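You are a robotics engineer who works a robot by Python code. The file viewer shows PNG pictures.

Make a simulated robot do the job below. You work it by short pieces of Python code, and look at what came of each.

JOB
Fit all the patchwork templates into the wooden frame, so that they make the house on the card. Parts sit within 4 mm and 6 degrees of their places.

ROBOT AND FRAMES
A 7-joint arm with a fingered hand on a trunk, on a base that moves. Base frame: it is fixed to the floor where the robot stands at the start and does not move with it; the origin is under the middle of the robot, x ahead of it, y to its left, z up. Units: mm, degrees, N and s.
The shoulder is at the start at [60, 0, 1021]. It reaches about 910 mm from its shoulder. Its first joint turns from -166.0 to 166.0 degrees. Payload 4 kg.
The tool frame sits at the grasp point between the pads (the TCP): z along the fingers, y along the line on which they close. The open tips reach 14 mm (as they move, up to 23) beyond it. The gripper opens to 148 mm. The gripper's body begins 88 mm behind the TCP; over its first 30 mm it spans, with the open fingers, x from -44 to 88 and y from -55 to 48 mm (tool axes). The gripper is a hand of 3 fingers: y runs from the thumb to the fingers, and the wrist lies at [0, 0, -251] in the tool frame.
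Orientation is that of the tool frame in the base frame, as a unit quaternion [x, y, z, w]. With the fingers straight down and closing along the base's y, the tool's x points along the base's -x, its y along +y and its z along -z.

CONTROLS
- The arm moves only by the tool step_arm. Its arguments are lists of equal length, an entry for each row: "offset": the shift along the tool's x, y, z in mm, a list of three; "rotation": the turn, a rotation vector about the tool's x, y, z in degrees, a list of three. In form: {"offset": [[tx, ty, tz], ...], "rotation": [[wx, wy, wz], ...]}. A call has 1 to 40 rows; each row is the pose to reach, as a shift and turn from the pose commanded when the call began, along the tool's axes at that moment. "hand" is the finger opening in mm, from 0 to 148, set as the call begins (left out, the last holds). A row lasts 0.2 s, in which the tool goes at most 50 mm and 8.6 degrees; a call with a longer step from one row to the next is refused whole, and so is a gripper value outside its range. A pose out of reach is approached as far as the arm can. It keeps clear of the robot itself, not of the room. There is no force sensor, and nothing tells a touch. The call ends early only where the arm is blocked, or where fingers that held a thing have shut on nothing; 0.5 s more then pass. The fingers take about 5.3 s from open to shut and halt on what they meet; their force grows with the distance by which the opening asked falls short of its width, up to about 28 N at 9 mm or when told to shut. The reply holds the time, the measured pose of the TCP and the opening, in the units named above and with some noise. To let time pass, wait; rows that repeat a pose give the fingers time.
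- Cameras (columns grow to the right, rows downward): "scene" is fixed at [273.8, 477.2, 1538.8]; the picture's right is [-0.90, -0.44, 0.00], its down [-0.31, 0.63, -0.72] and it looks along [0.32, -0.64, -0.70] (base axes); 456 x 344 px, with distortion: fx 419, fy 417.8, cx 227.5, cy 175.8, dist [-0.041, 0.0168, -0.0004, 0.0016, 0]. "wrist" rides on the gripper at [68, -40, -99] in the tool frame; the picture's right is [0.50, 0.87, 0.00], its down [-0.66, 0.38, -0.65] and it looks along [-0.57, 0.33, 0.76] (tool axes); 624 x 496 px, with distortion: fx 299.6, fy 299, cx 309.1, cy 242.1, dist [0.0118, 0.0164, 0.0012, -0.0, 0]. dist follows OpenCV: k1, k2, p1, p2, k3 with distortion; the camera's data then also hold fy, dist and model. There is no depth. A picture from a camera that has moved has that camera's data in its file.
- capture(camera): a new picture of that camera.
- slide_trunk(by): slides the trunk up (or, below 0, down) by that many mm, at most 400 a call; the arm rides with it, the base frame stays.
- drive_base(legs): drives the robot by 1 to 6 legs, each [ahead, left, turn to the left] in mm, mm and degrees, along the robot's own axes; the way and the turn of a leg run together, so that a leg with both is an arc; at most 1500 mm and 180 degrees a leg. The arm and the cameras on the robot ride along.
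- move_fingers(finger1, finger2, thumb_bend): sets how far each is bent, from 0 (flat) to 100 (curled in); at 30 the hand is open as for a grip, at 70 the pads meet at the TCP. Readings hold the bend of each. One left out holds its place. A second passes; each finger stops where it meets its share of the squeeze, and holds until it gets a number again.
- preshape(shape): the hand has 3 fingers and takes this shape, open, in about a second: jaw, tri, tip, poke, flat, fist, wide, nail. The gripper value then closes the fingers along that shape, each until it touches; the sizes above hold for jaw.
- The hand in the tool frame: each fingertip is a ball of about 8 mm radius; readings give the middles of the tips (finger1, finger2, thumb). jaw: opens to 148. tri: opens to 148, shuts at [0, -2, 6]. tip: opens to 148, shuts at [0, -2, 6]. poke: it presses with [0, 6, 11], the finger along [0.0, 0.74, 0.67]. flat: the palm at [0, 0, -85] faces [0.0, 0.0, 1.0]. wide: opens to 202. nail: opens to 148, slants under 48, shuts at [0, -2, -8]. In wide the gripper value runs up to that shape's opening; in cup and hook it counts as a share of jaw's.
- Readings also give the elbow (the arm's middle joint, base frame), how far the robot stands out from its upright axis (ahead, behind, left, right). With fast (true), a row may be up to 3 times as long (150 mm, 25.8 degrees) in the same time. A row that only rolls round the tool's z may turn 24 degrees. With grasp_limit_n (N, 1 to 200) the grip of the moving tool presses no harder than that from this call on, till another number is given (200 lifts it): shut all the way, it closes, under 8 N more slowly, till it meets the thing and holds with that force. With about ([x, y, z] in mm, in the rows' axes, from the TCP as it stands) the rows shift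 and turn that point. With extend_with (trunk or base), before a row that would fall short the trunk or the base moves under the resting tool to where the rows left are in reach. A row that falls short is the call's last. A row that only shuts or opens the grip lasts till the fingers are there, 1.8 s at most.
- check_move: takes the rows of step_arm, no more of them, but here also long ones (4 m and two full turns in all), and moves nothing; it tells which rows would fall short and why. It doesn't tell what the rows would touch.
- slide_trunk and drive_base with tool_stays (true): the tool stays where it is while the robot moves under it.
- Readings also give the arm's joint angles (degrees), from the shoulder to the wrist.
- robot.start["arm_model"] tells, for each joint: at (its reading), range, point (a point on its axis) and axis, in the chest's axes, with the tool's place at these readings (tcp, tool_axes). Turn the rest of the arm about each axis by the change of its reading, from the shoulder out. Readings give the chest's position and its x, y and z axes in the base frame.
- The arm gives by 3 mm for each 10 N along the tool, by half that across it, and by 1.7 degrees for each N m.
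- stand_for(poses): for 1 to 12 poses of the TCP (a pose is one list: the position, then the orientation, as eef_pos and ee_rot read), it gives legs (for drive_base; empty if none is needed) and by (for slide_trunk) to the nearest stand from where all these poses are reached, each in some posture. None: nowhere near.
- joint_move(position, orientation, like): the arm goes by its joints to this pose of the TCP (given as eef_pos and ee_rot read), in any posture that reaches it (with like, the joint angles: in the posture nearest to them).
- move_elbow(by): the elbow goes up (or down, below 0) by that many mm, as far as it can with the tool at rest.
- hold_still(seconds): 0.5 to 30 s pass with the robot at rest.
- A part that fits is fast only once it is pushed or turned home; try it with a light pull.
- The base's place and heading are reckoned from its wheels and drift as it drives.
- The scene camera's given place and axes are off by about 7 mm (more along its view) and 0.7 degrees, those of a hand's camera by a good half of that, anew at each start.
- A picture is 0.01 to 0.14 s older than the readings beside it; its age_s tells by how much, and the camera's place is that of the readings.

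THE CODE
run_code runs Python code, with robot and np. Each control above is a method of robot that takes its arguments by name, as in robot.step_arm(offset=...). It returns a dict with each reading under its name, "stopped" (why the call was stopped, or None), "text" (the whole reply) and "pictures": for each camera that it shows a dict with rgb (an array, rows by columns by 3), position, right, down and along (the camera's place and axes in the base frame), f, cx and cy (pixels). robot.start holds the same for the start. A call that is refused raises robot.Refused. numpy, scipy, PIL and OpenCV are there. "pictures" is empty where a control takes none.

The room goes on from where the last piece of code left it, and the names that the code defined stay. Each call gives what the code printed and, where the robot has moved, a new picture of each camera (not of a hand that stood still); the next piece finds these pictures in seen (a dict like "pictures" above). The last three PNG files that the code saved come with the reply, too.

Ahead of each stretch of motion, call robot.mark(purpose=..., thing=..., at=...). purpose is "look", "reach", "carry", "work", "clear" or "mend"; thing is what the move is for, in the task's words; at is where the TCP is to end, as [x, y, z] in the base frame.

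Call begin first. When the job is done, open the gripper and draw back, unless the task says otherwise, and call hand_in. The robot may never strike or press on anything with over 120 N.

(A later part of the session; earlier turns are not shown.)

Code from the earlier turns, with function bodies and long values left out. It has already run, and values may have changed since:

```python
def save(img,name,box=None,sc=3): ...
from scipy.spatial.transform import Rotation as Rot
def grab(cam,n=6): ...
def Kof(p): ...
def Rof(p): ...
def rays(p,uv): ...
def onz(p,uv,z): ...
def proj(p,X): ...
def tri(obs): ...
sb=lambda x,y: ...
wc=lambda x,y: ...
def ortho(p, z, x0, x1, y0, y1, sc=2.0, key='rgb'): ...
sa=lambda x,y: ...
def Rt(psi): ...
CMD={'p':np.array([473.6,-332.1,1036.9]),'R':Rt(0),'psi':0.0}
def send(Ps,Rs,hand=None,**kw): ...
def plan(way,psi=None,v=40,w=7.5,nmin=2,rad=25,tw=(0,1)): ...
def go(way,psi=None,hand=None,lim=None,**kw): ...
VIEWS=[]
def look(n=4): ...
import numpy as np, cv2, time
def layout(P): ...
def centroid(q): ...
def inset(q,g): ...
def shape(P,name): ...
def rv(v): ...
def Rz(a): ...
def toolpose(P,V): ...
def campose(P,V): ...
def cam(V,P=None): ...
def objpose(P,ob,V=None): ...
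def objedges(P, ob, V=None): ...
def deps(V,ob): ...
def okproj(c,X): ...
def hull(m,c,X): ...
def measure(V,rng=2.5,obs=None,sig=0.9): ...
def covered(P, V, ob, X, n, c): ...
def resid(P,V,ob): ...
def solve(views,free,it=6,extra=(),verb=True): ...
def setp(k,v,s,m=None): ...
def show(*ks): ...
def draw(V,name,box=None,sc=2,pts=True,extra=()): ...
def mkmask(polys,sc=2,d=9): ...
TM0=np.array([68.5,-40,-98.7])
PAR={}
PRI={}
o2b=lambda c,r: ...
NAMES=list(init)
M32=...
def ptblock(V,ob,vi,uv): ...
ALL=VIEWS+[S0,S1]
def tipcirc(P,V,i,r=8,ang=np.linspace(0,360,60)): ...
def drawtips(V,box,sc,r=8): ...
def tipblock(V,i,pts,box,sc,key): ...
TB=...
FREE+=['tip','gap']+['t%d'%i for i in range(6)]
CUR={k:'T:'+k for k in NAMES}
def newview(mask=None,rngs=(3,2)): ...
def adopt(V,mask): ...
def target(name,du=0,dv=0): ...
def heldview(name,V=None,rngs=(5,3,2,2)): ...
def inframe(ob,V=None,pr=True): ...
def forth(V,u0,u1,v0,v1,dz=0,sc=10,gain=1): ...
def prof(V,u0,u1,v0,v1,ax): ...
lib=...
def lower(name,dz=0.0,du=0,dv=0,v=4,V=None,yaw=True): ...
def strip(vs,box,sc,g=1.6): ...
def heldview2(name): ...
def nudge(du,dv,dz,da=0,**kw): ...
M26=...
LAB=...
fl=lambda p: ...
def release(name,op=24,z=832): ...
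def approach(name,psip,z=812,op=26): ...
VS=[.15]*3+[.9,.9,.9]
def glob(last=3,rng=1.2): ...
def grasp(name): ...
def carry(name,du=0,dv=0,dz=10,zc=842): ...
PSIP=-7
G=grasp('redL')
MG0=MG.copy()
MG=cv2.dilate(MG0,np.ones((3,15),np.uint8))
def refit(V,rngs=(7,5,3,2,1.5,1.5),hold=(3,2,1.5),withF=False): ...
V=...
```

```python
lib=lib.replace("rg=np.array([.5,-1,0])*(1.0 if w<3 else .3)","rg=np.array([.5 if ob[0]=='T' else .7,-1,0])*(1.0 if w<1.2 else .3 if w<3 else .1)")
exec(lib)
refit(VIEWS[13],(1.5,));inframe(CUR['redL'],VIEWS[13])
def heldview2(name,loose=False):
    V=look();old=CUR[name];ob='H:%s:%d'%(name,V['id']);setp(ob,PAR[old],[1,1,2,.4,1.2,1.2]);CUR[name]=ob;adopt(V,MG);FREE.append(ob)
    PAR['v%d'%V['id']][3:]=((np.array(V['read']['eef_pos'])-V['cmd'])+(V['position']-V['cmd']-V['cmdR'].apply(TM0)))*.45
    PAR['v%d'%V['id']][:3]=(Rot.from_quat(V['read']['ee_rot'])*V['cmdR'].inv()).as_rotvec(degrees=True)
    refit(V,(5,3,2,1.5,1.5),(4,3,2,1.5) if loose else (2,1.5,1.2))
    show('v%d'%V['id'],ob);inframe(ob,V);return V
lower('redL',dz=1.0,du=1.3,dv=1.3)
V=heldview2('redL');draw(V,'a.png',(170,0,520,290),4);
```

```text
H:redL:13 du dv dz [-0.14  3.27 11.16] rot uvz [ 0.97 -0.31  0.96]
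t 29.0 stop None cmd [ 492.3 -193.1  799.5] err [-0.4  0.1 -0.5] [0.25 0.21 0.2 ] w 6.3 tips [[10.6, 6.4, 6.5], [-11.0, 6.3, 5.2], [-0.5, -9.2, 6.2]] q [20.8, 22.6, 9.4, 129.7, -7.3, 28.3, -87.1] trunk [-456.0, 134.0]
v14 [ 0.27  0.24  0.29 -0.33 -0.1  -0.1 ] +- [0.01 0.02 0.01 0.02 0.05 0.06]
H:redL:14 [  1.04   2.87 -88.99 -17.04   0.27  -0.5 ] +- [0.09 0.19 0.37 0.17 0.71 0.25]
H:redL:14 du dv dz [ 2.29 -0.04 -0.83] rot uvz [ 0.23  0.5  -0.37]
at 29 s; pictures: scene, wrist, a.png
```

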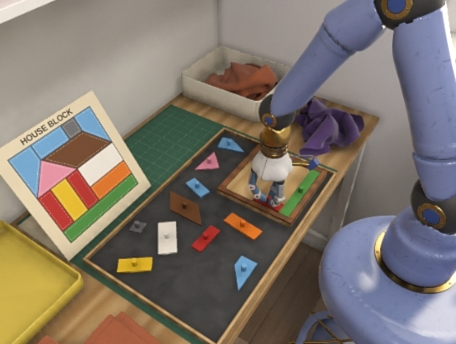

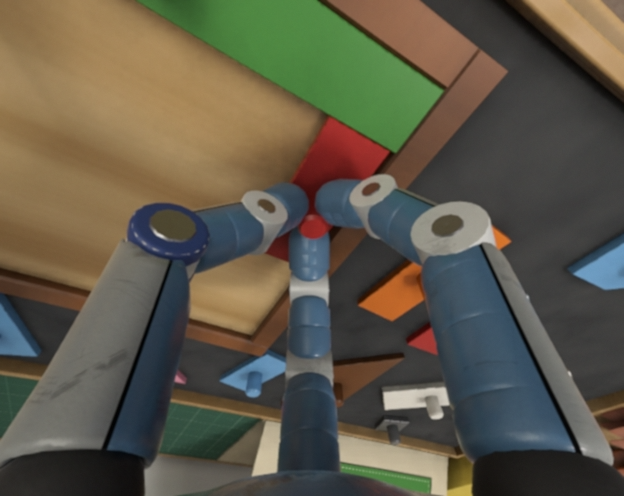

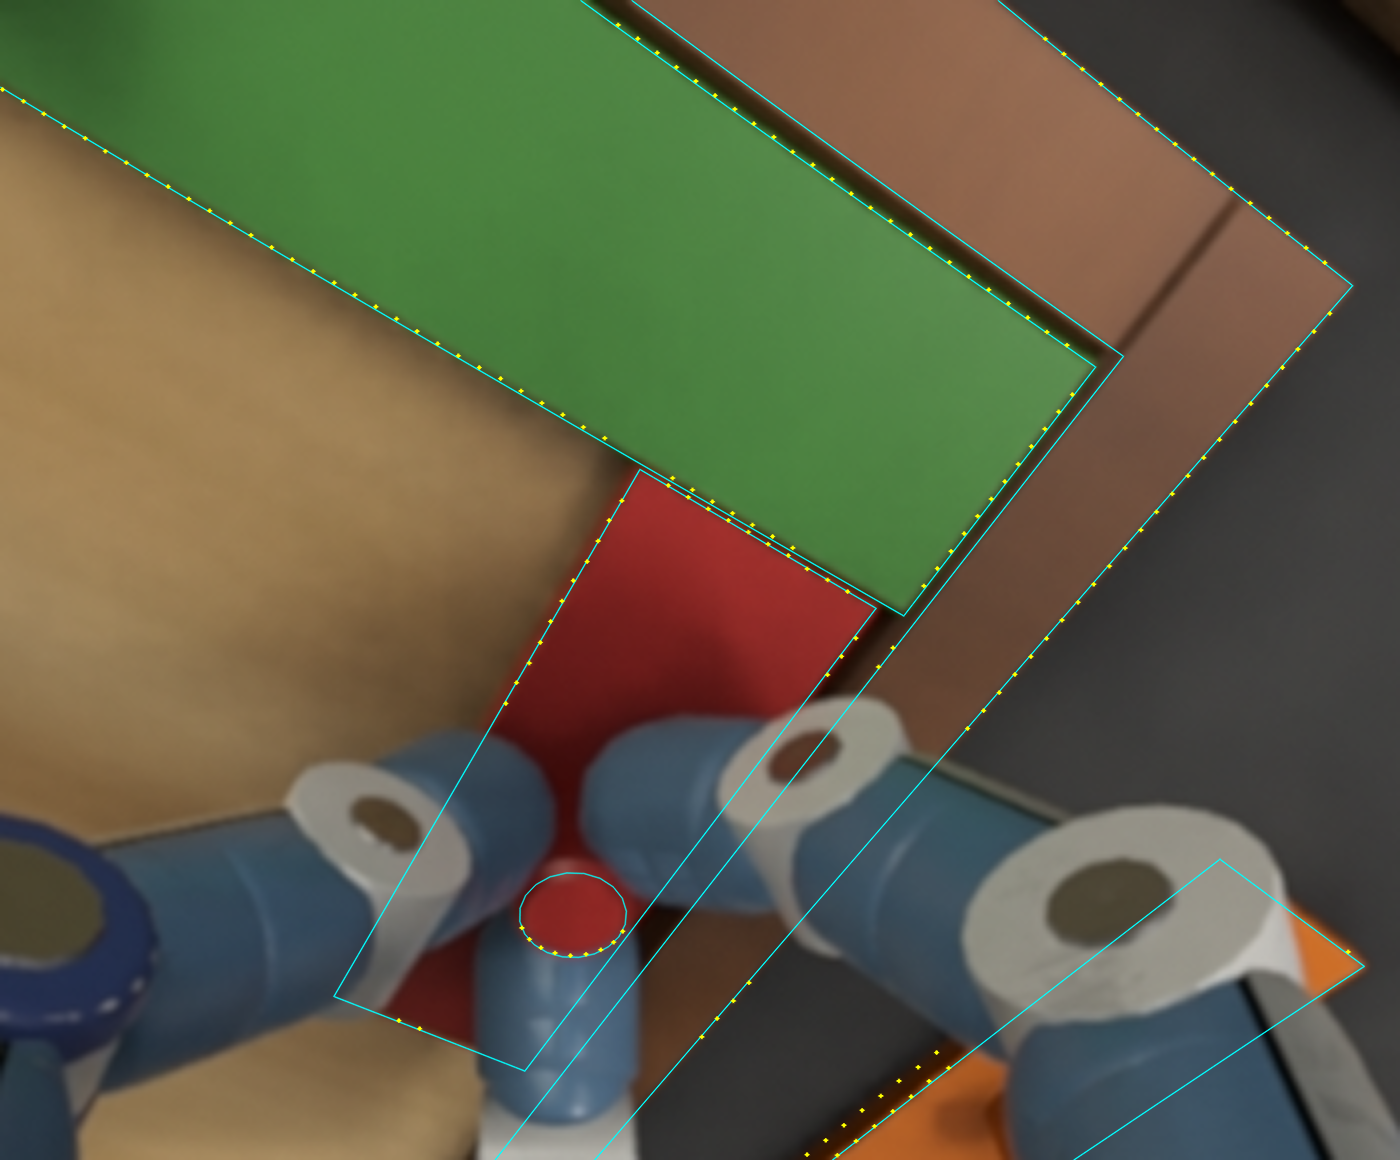

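```python
nudge(-2.9,-.4,0.1,da=.2)
V=heldview2('redL');draw(V,'a.png',(170,0,520,290),4);
```

```text
t 29.7 stop None cmd [ 492.3 -190.2  799.6] err [ 0.6  0.6 -0.6] [ 0.12  0.11 -0.  ] w 6.3 tips [[10.6, 6.4, 6.5], [-11.0, 6.3, 5.2], [-0.5, -9.2, 6.2]] q [20.3, 22.5, 9.4, 129.9, -7.4, 28.2, -86.6] trunk [-456.0, 134.0]
v15 [ 0.22  0.25  0.09 -0.32 -0.74 -0.23] +- [0.01 0.02 0.02 0.02 0.05 0.06]
H:redL:15 [  1.36   2.82 -88.23 -17.4   -0.32  -0.77] +- [0.08 0.2  0.41 0.17 0.79 0.26]
H:redL:15 du dv dz [ 0.09 -0.03 -1.23] rot uvz [ 0.48 -0.15  0.4 ]
at 30 s; pictures: scene, wrist, a.png
```

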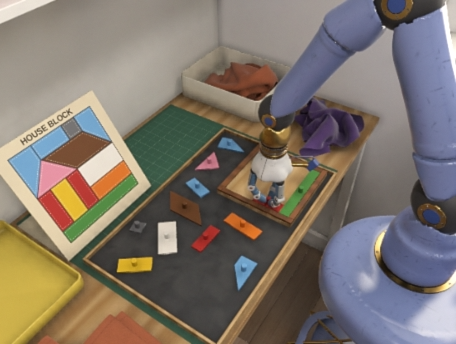

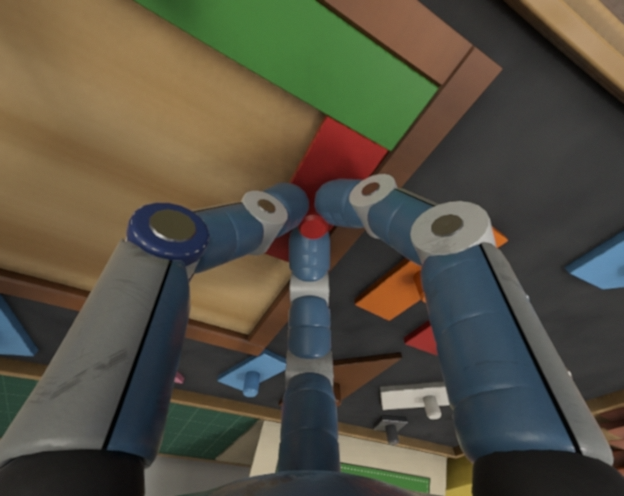

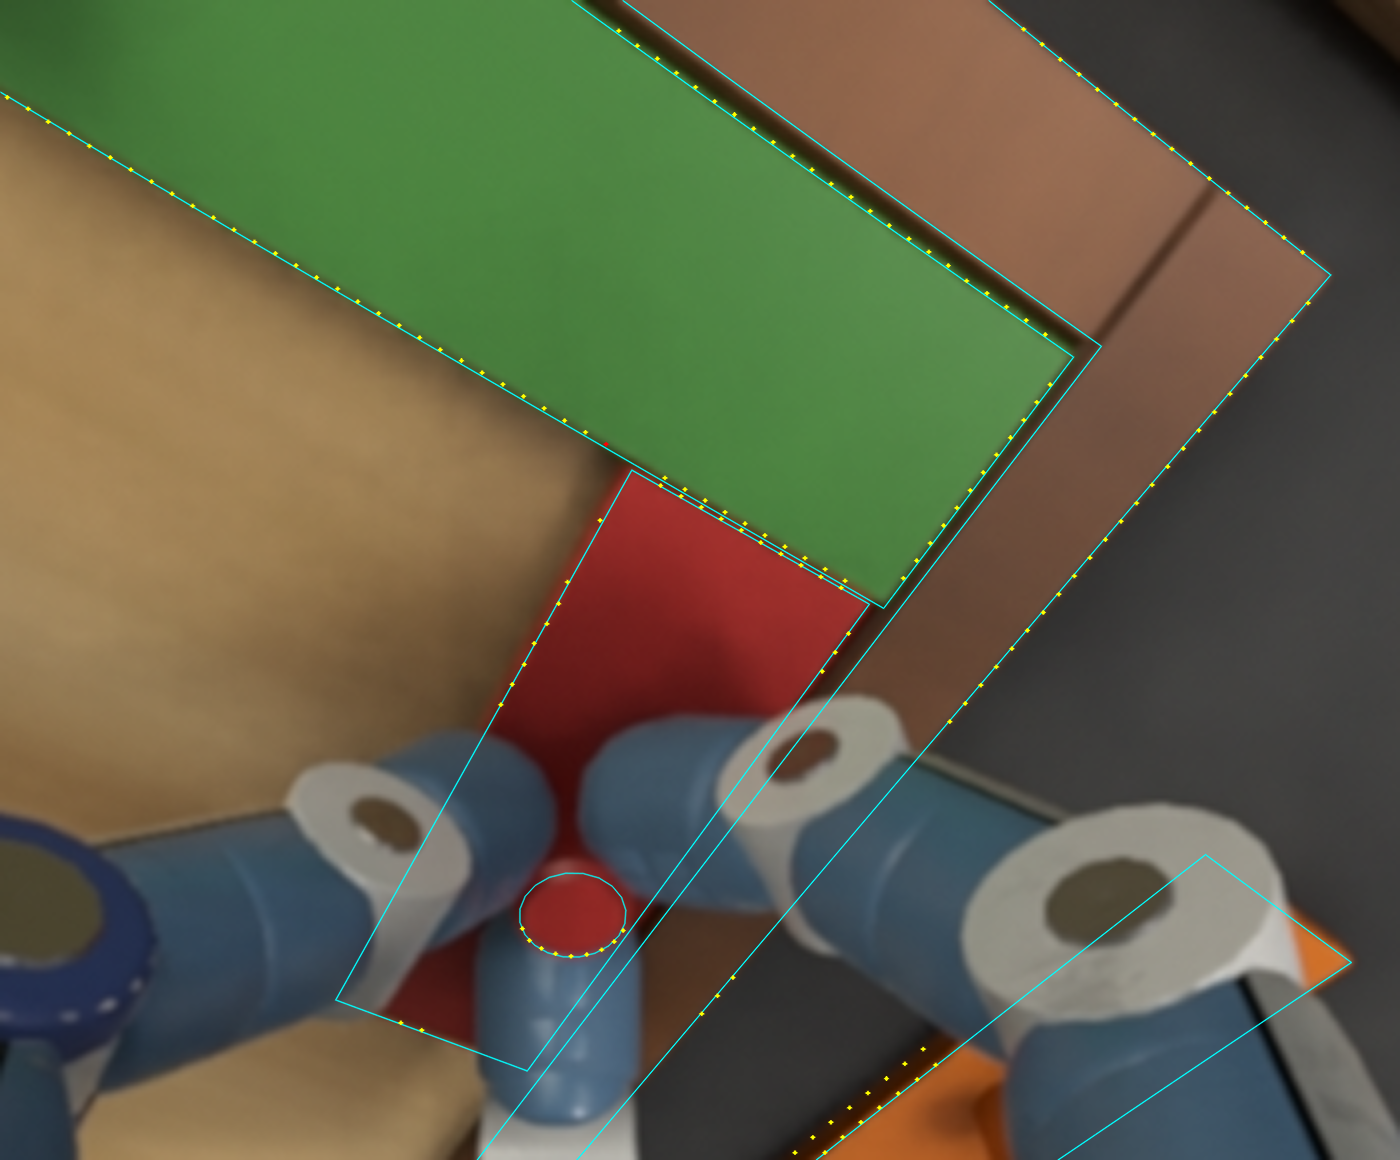

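```python
def vinit(V):
    PAR['v%d'%V['id']][3:]=((np.array(V['read']['eef_pos'])-V['cmd'])+(V['position']-V['cmd']-V['cmdR'].apply(TM0)))*.45
    e=(Rot.from_quat(V['read']['ee_rot'])*V['cmdR'].inv()).as_rotvec(degrees=True);PAR['v%d'%V['id']][:3]=e
    PRI['v%d'%V['id']]=(PAR['v%d'%V['id']].copy(),np.array([.1]*3+[.7]*3))
for V in VIEWS[1:]:
    o=PAR['v%d'%V['id']].copy();vinit(V);PAR['v%d'%V['id']][:]=o
def newview(mask=None,rngs=(5,3,2,1.5)):
    V=look();adopt(V,M26 if mask is None else mask);vinit(V);refit(V,rngs);return V
HZ={}
def heldview2(name,loose=False,x0=None):
    V=look();ob='H:%s:%d'%(name,V['id']);x=PAR[CUR[name]].copy() if x0 is None else np.array(x0,float);m=x.copy();m[3]=HZ[name];m[4:]*=.5
    setp(ob,x,[1,1,2,.2,1,1] if x0 is None else [3,3,4,.15,.7,.7],m);CUR[name]=ob;adopt(V,MG);FREE.append(ob);vinit(V)
    refit(V,(5,3,2,1.5,1.5),(6,4,3,2,1.5) if loose else (3,2,1.5,1.2))
    show('v%d'%V['id'],ob)
    if x0 is None: inframe(ob,V)
    return V
def grasp(name):
    V=VIEWS[-1];x=PAR[CUR[name]];e=PAR['v%d'%V['id']][3:];goal=np.array([x[0],x[1],PAR['zt'][0]+16.8])
    go([goal-e*.3],v=9)
    V=newview();d=toolpose(PAR,V)[1]-goal;print('off',d.round(2))
    assert np.abs(d).max()<3.5
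    c=-d*(.8 if np.linalg.norm(d)>1 else 0);p=CMD['p']+c
    r=send([p]*4,[CMD['R']]*4,hand=0,grasp_limit_n=15)
    assert 3.5<r['width']<14
    HZ[name]=-(16.8+d[2]+c[2])+.3
    V=heldview2(name,True,[0,0,x[2]-CMD['psi'],HZ[name],0,0]);lift=objpose(PAR,CUR[name],V)[1][2]-PAR['zt'][0];print('lift at grip',lift)
    HZ[name]=PAR[CUR[name]][3]-.5*(lift-.3);return V
def checkT(name):
    V=VIEWS[-1];ob=CUR[name];r=resid(PAR,V,ob);print(name,'edges',len(r),'med',np.median(abs(r)).round(2));return len(r)>20 and np.median(abs(r))<1.5
V=release('redL');draw(V,'a.png',(170,0,520,290),4)
V=approach('yellow',-7);checkT('yellow');draw(V,'b.png');
```

```text
t 32.3 stop None cmd [ 492.3 -190.2  832. ] err [-0.6  1.9 -0.1] [ 0.12  0.11 -0.  ] w 24.2 tips [[17.9, 10.2, 6.3], [-16.7, 10.1, 6.2], [0.3, -19.7, 6.8]] q [21.5, 17.6, 10.8, 129.1, -5.6, 33.8, -88.1] trunk [-456.0, 134.0]
v16 [ 0.25  0.19  0.1  -0.32  0.34  0.03] +- [0.02 0.02 0.02 0.03 0.05 0.07]
F:redL:16 du dv dz [ 0.28 -0.25 -0.71] rot uvz [-0.12  0.03  0.97]
pick yaw 30.290007284514047
t 35.5 stop None cmd [686.9  96.9 812. ] err [ 0.5  1.7 -1.9] [-0.05 -0.25 -0.02] w 25.7 tips [[17.8, 10.8, 6.1], [-19.0, 11.3, 6.4], [0.6, -21.1, 6.1]] q [-11.7, 51.9, 18.5, 72.4, -17.3, 58.3, -87.6] trunk [-456.0, 134.0]
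v17 [ 0.26 -0.09 -0.25  0.29  0.99 -1.06] +- [0.07 0.09 0.04 0.08 0.07 0.11]
yellow edges 49 med 1.35
at 36 s; pictures: scene, wrist, a.png, b.png
```

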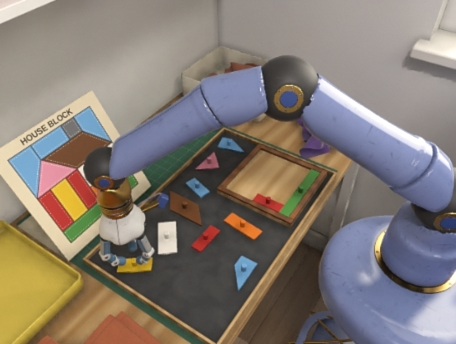

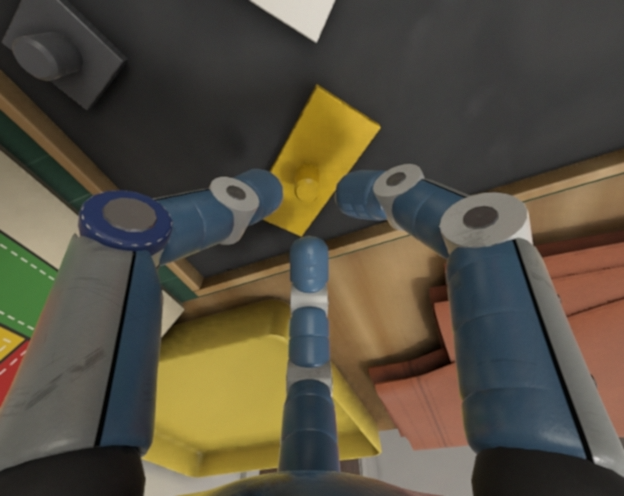

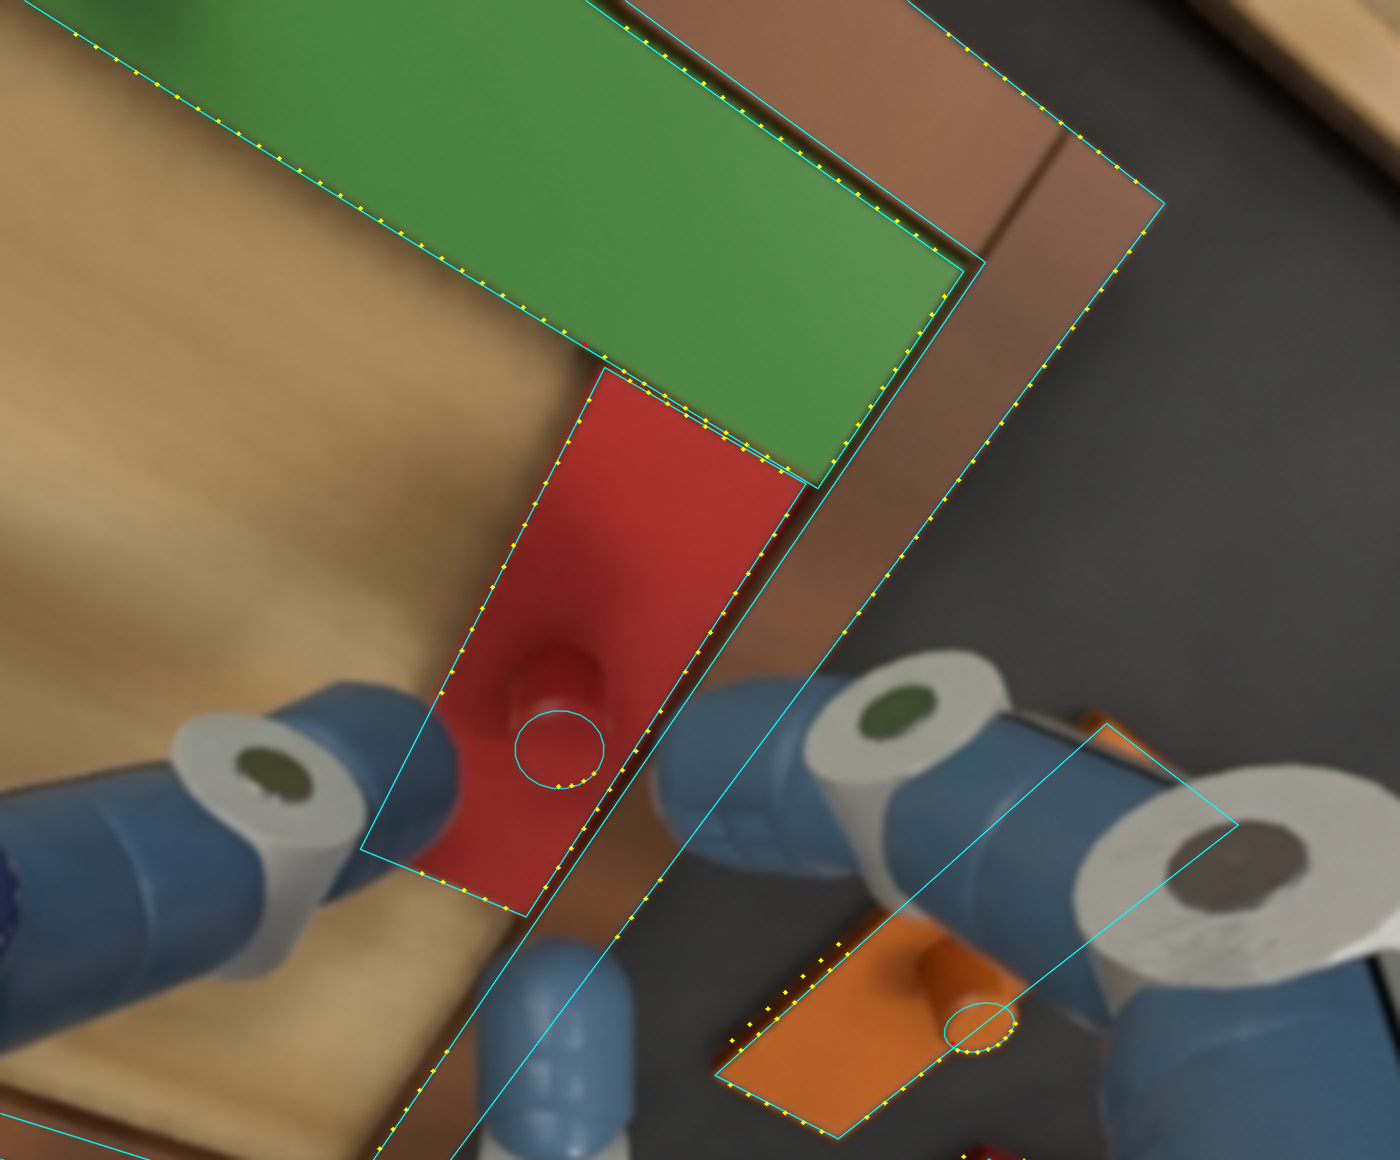

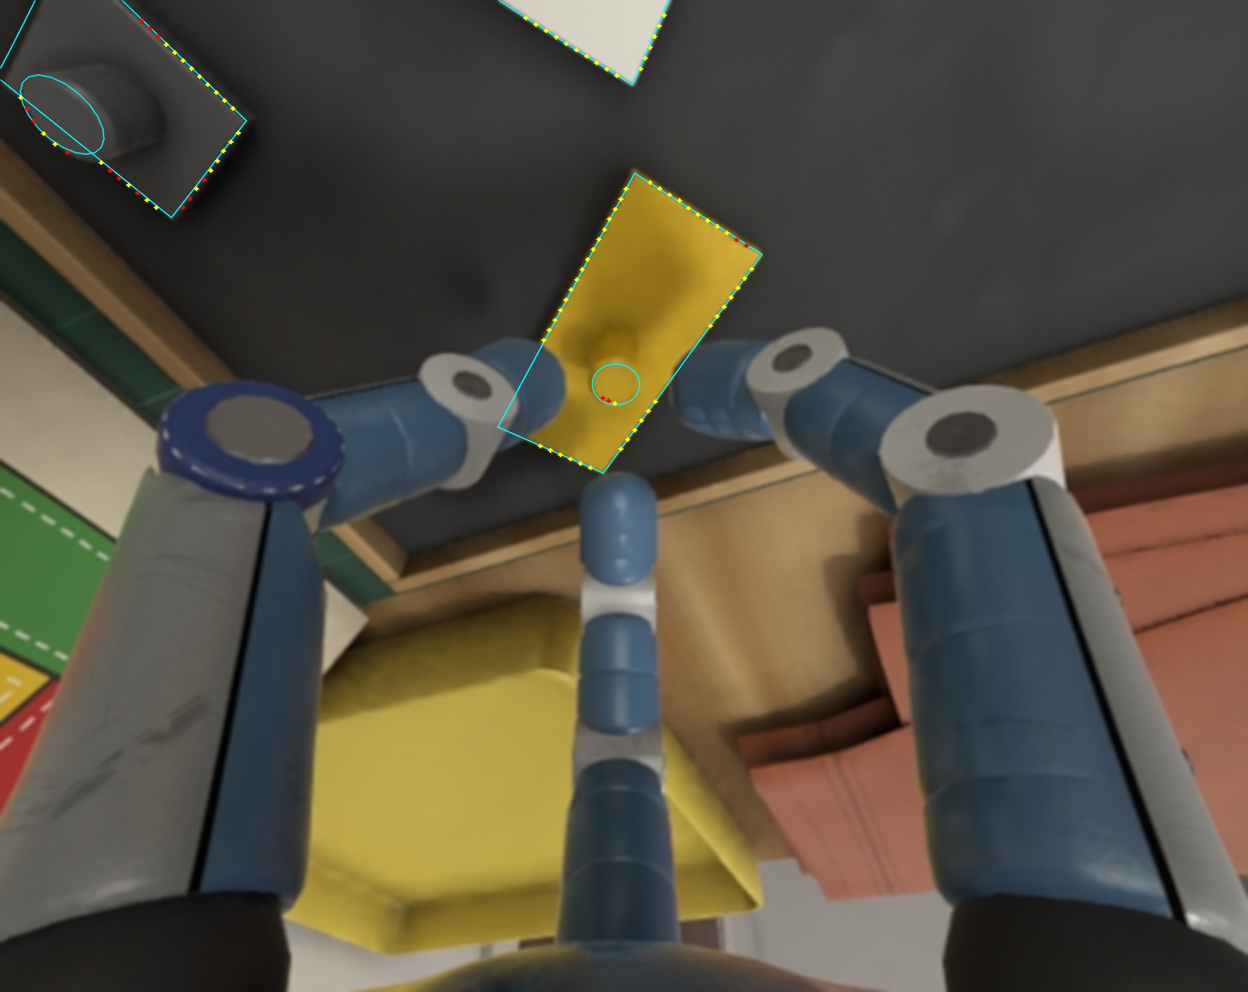

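```python
glob(7,1.5);glob(2,1.5);show('mount','zt','lay','gap','th','knob','frame','fdim','zf','bias')
def status():
    for k in NAMES:
        if CUR[k][0]=='F': inframe(CUR[k])
status()
if checkT('yellow'):
    G=grasp('yellow');V=carry('yellow',2,1.5);draw(G,'a.png');draw(V,'b.png',(170,0,520,290),4);
```

```text
n 5809 med|r| 0.45 out 0.01
n 5805 med|r| 0.44 out 0.01
mount [ 0.3   0.18  0.04 -5.15  3.73  3.06] +- [0.03 0.05 0.05 0.24 0.19 0.25]
zt [771.08] +- [0.3]
lay [180.    27.9   61.61  90.01  44.74 110.03 140.19  25.99  57.86 100.03 149.97] +- [0.05 0.05 0.08 0.08 0.14 0.13 0.08 0.04 0.07 0.06 0.06]
gap [0.36] +- [0.02]
th [4.56] +- [0.04]
knob [ 5.46 16.41] +- [0.06 0.1 ]
frame [ 510.81 -266.57  -97.1 ] +- [0.34 0.26 0.06]
fdim [ 91.52 103.95 783.29   4.  ] +- [0.08 0.08 0.3  2.  ]
zf [782.57] +- [0.38]
bias [0.24 0.13] +- [0.01 0.03]
F:green:9 du dv dz [-0.46 -0.11 -0.61] rot uvz [ 0.11 -0.07  0.1 ]
F:redL:16 du dv dz [ 0.19 -0.31 -0.85] rot uvz [-0.01  0.03  0.94]
yellow edges 48 med 0.47
t 36.8 stop None cmd [686.8  96.7 788.1] err [ 1.1 -0.4  0.2] [-0.05 -0.25 -0.02] w 25.7 tips [[17.8, 10.8, 6.1], [-19.0, 11.3, 6.4], [0.6, -21.1, 6.1]] q [-11.7, 53.8, 18.0, 73.0, -17.8, 55.7, -87.4] trunk [-456.0, 134.0]
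off [ 0.63 -0.9   0.2 ]
t 38.7 stop None cmd [686.3  97.4 788. ] err [ 0.2 -0.1  0.2] [-0.05 -0.25 -0.02] w 8.6 tips [[11.2, 5.8, 5.2], [-9.4, 5.7, 4.9], [0.8, -11.1, 5.3]] q [-11.8, 53.8, 18.0, 73.0, -17.8, 55.7, -87.3] trunk [-456.0, 134.0]
v19 [-0.03 -0.19 -0.25  0.76 -0.08  0.16] +- [0.1  0.09 0.03 0.05 0.04 0.18]
H:yellow:19 [ -0.53   1.19 -91.04 -16.59   0.06   0.19] +- [0.09 0.15 0.32 0.12 0.53 0.29]
lift at grip 0.46746437960121057
t 42.2 stop None cmd [ 491.3 -221.7  809.9] err [ 1.3 -1.5 -0.2] [-0.11  0.01 -0.26] w 7.7 tips [[11.2, 5.8, 5.2], [-9.1, 6.0, 6.2], [-0.3, -10.7, 5.9]] q [25.0, 21.9, 9.1, 128.1, -7.0, 30.4, -94.3] trunk [-456.0, 134.0]
v20 [-0.08  0.05 -0.1   1.36 -1.38  0.06] +- [0.02 0.02 0.02 0.02 0.07 0.06]
H:yellow:20 [ -0.61   1.72 -92.29 -16.73   0.86   1.21] +- [0.09 0.18 0.34 0.14 0.68 0.31]
H:yellow:20 du dv dz [2.7  2.93 9.92] rot uvz [-1.27  0.74 -1.35]
at 42 s; pictures: scene, wrist, a.png, b.png
```

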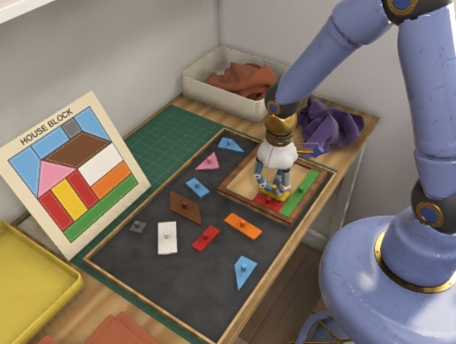

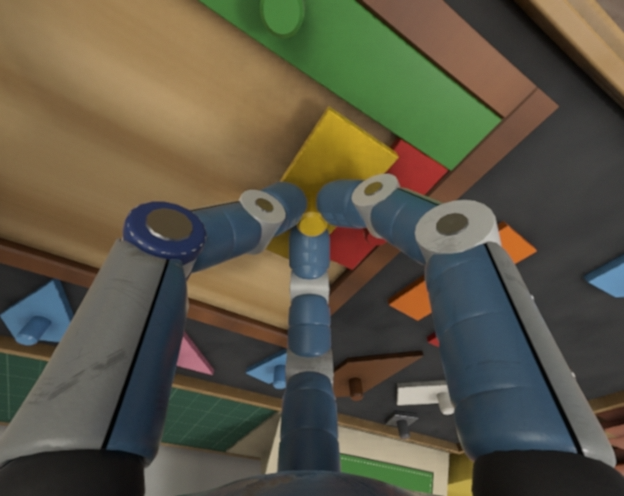

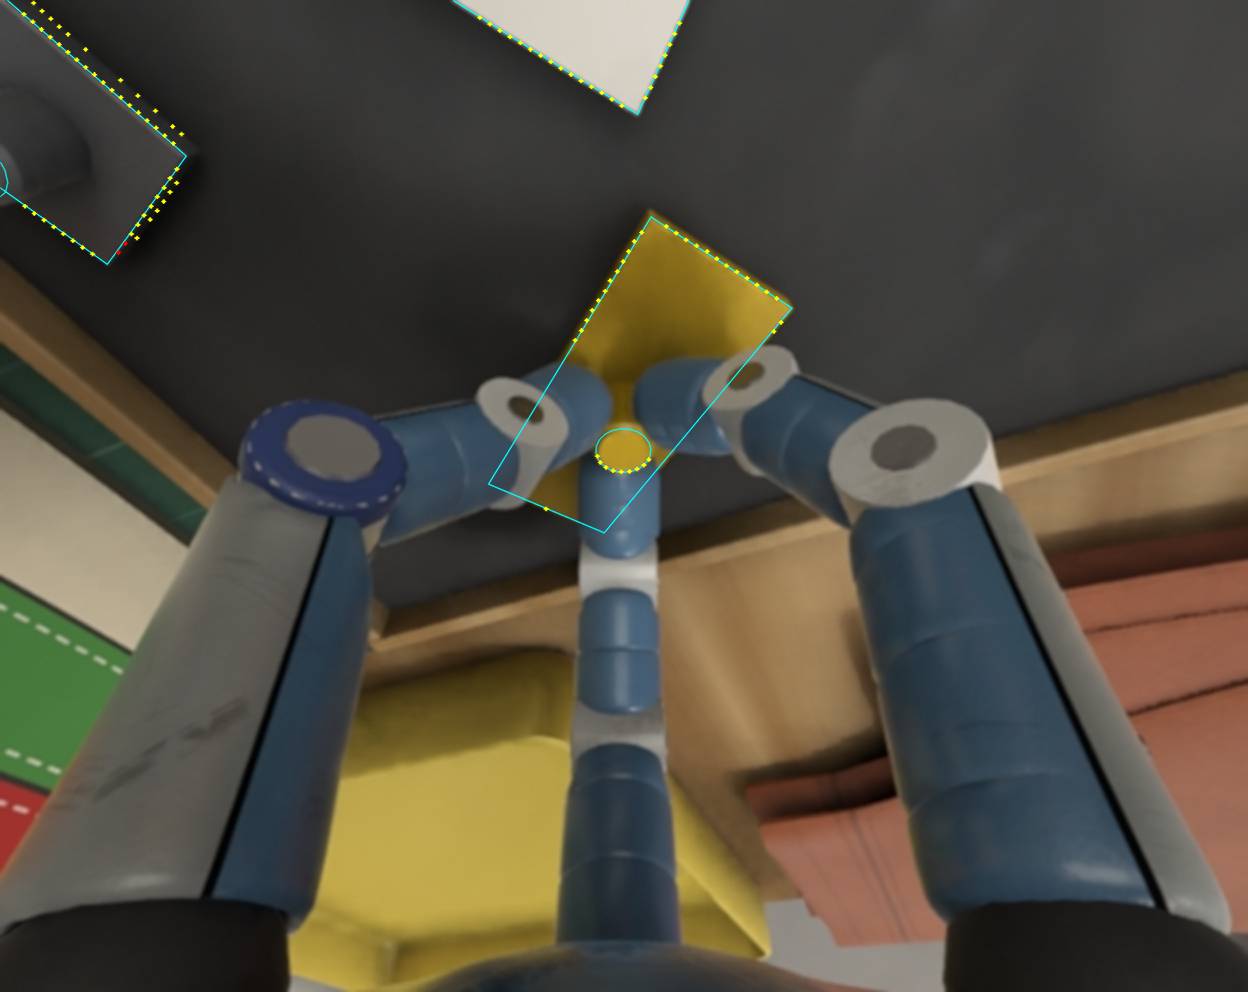

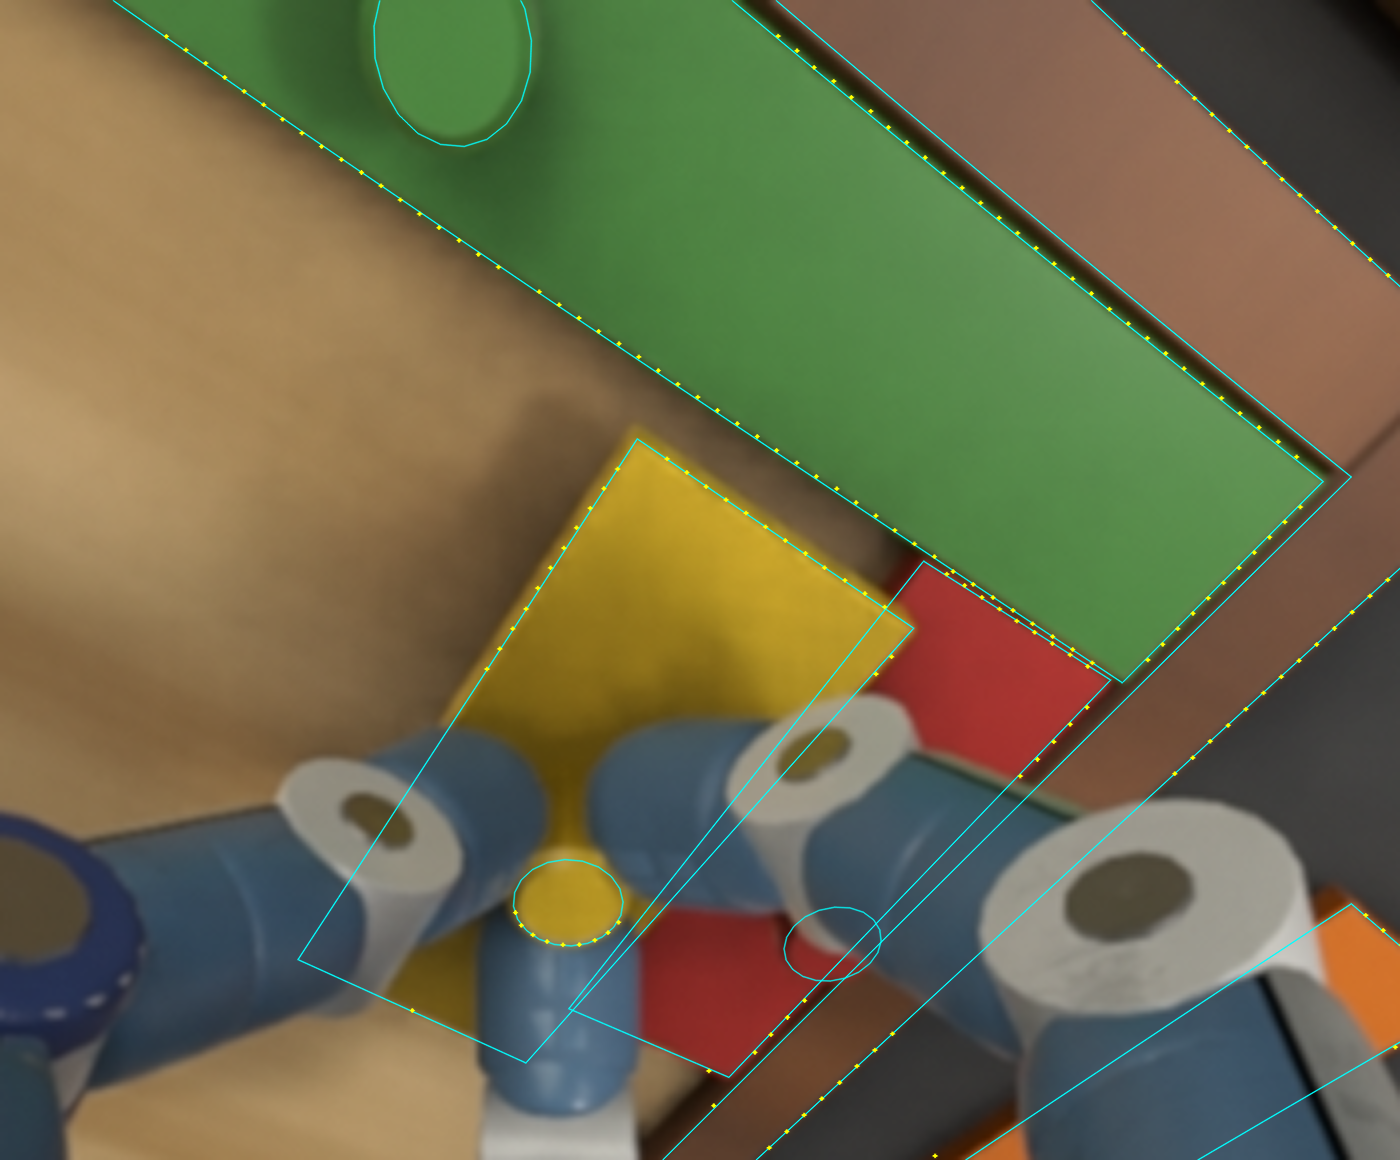

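```python
def seat(name,pre,fin):
    lower(name,dz=0.6,du=pre[0],dv=pre[1]);V=heldview2(name);d,e=inframe(CUR[name],V,False)
    if d[2]>2.4 or np.hypot(e[0],e[1])>3: print('CHECK');return V
    nudge(fin[0]-d[0],fin[1]-d[1],min(0.1,-.5-d[2]),da=-e[2]*.8);return heldview2(name)
V=seat('yellow',(2.2,1.8),(-1.0,-.8));draw(V,'a.png',(170,0,520,290),4);
```

```text
t 43.4 stop None cmd [ 490.2 -221.1  800.6] err [-0.4  0.4  0.7] [-0.22  0.12 -0.11] w 7.7 tips [[11.4, 7.0, 5.3], [-9.1, 6.0, 6.2], [-0.3, -10.7, 5.9]] q [24.9, 22.9, 9.2, 128.8, -7.7, 28.7, -94.8] trunk [-456.0, 134.0]
v21 [-0.11  0.08 -0.03 -0.21 -0.2   0.42] +- [0.02 0.02 0.01 0.02 0.05 0.05]
H:yellow:21 [ -0.78   1.68 -92.69 -16.64   0.7    1.11] +- [0.12 0.18 0.36 0.15 0.64 0.41]
H:yellow:21 du dv dz [ 1.3  -0.13  1.04] rot uvz [-1.21  0.53 -0.33]
t 44.2 stop None cmd [ 489.8 -218.7  799. ] err [ 0.5 -1.  -0.4] [-0.23  0.01  0.08] w 7.8 tips [[11.0, 6.0, 5.3], [-9.1, 6.0, 6.2], [-0.3, -10.7, 5.9]] q [24.5, 23.0, 9.2, 129.0, -8.0, 28.4, -94.6] trunk [-456.0, 134.0]
v22 [-0.19  0.03  0.17  0.52 -0.4   0.82] +- [0.02 0.02 0.01 0.02 0.05 0.05]
H:yellow:22 [ -0.69   1.51 -92.45 -16.62   1.07   0.3 ] +- [0.11 0.18 0.36 0.15 0.66 0.46]
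H:yellow:22 du dv dz [-0.71  0.06 -0.08] rot uvz [-0.35  0.86  0.38]
at 44 s; pictures: scene, wrist, a.png
```

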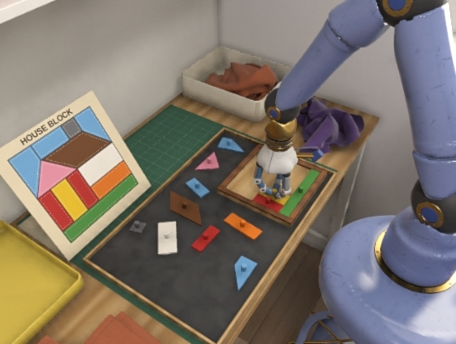

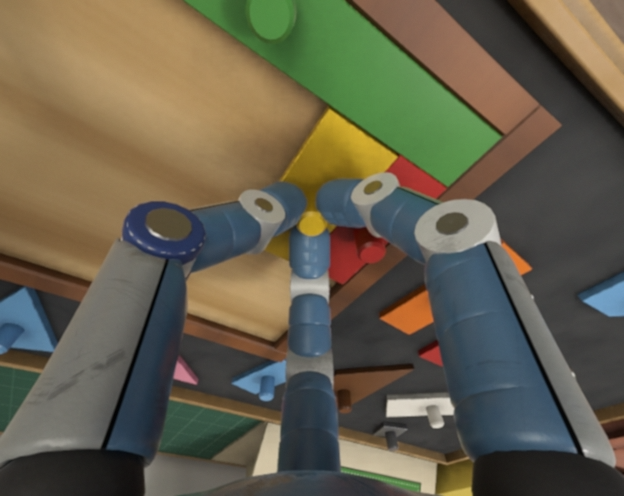

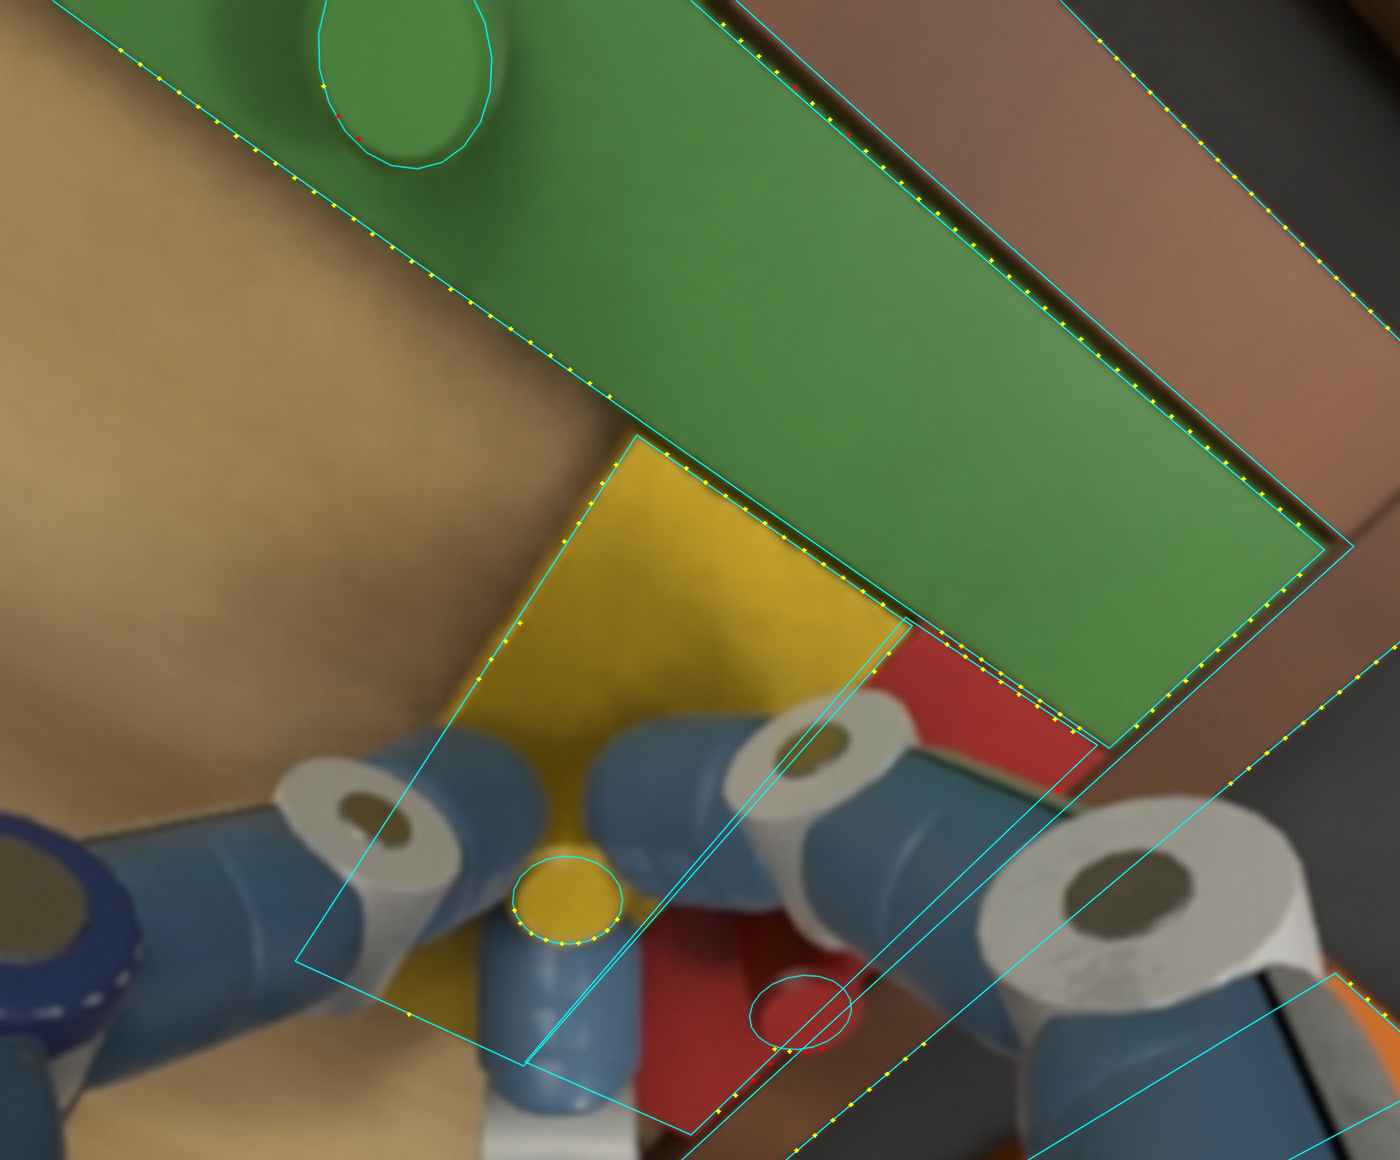

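```python
def renewF():
    obs=[]
    for k in NAMES:
        if CUR[k][0]=='F':
            x=PAR[CUR[k]].copy();ob='F:%s:%d'%(k,len(VIEWS));m=x.copy();m[3:]=0
            if ob!=CUR[k]: setp(ob,x,[.5,.5,.5 if k!='green' else .15,.15,.15,.15],m);CUR[k]=ob;FREE.append(ob)
            obs.append(ob)
    return obs
def release(name,op=22,z=832):
    V=VIEWS[-1];R,t=objpose(PAR,CUR[name],V);ob='F:%s:%d'%(name,len(VIEWS))
    setp(ob,[t[0],t[1],np.degrees(np.arctan2(R[1,0],R[0,0])),0,0,0],[2,2,2,.3,.4,.4]);CUR[name]=ob;FREE.append(ob);obs=renewF()
    robot.mark(purpose="clear",thing=LAB[name],at=fl([*CMD['p'][:2],z]))
    Ps,_=plan([[*CMD['p'][:2],z]],v=16);Ps=[CMD['p']]*1+Ps
    send(Ps,[CMD['R']]*len(Ps),hand=op)
    V=newview(M26)
    for rng in(2.5,1.5,1.2): measure(V,rng,obs);solve([V],['v%d'%V['id']]+obs,it=10,verb=False)
    show('v%d'%V['id']);status();return V
FB=(130,0,520,330)
V=release('yellow');draw(V,'a.png',FB,3)
V=approach('redR',-7);checkT('redR');draw(V,'b.png');
```

```text
t 46.5 stop None cmd [ 489.8 -218.7  832. ] err [ 0.3  3.  -0.1] [-0.23  0.01  0.08] w 22.0 tips [[16.1, 9.2, 5.9], [-16.3, 10.1, 5.3], [-0.4, -18.5, 5.5]] q [25.7, 18.0, 10.7, 128.3, -6.2, 34.0, -96.1] trunk [-456.0, 134.0]
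v23 [-0.17 -0.03  0.16 -0.14  1.9   0.19] +- [0.02 0.03 0.02 0.04 0.08 0.07]
F:green:23 du dv dz [-0.69 -0.37 -0.79] rot uvz [ 0.04 -0.07  0.02]
F:redL:23 du dv dz [-0.44 -0.51 -0.7 ] rot uvz [-0.02  0.    0.15]
F:yellow:23 du dv dz [-0.83  0.07 -0.45] rot uvz [ 0.01  0.34 -0.22]
pick yaw 81.35026796198338
t 49.9 stop None cmd [582.4 -34.2 812. ] err [0.6 0.6 1.3] [-0.15  0.17  0.05] w 25.9 tips [[18.4, 11.7, 5.8], [-17.9, 9.8, 6.9], [-0.3, -20.5, 5.7]] q [12.0, 34.2, 29.1, 110.1, -24.2, 42.1, -140.2] trunk [-456.0, 134.0]
v24 [-0.01  0.24 -0.   -0.2  -0.89  0.55] +- [0.04 0.03 0.02 0.06 0.04 0.03]
redR edges 50 med 3.39
at 50 s; pictures: scene, wrist, a.png, b.png
```

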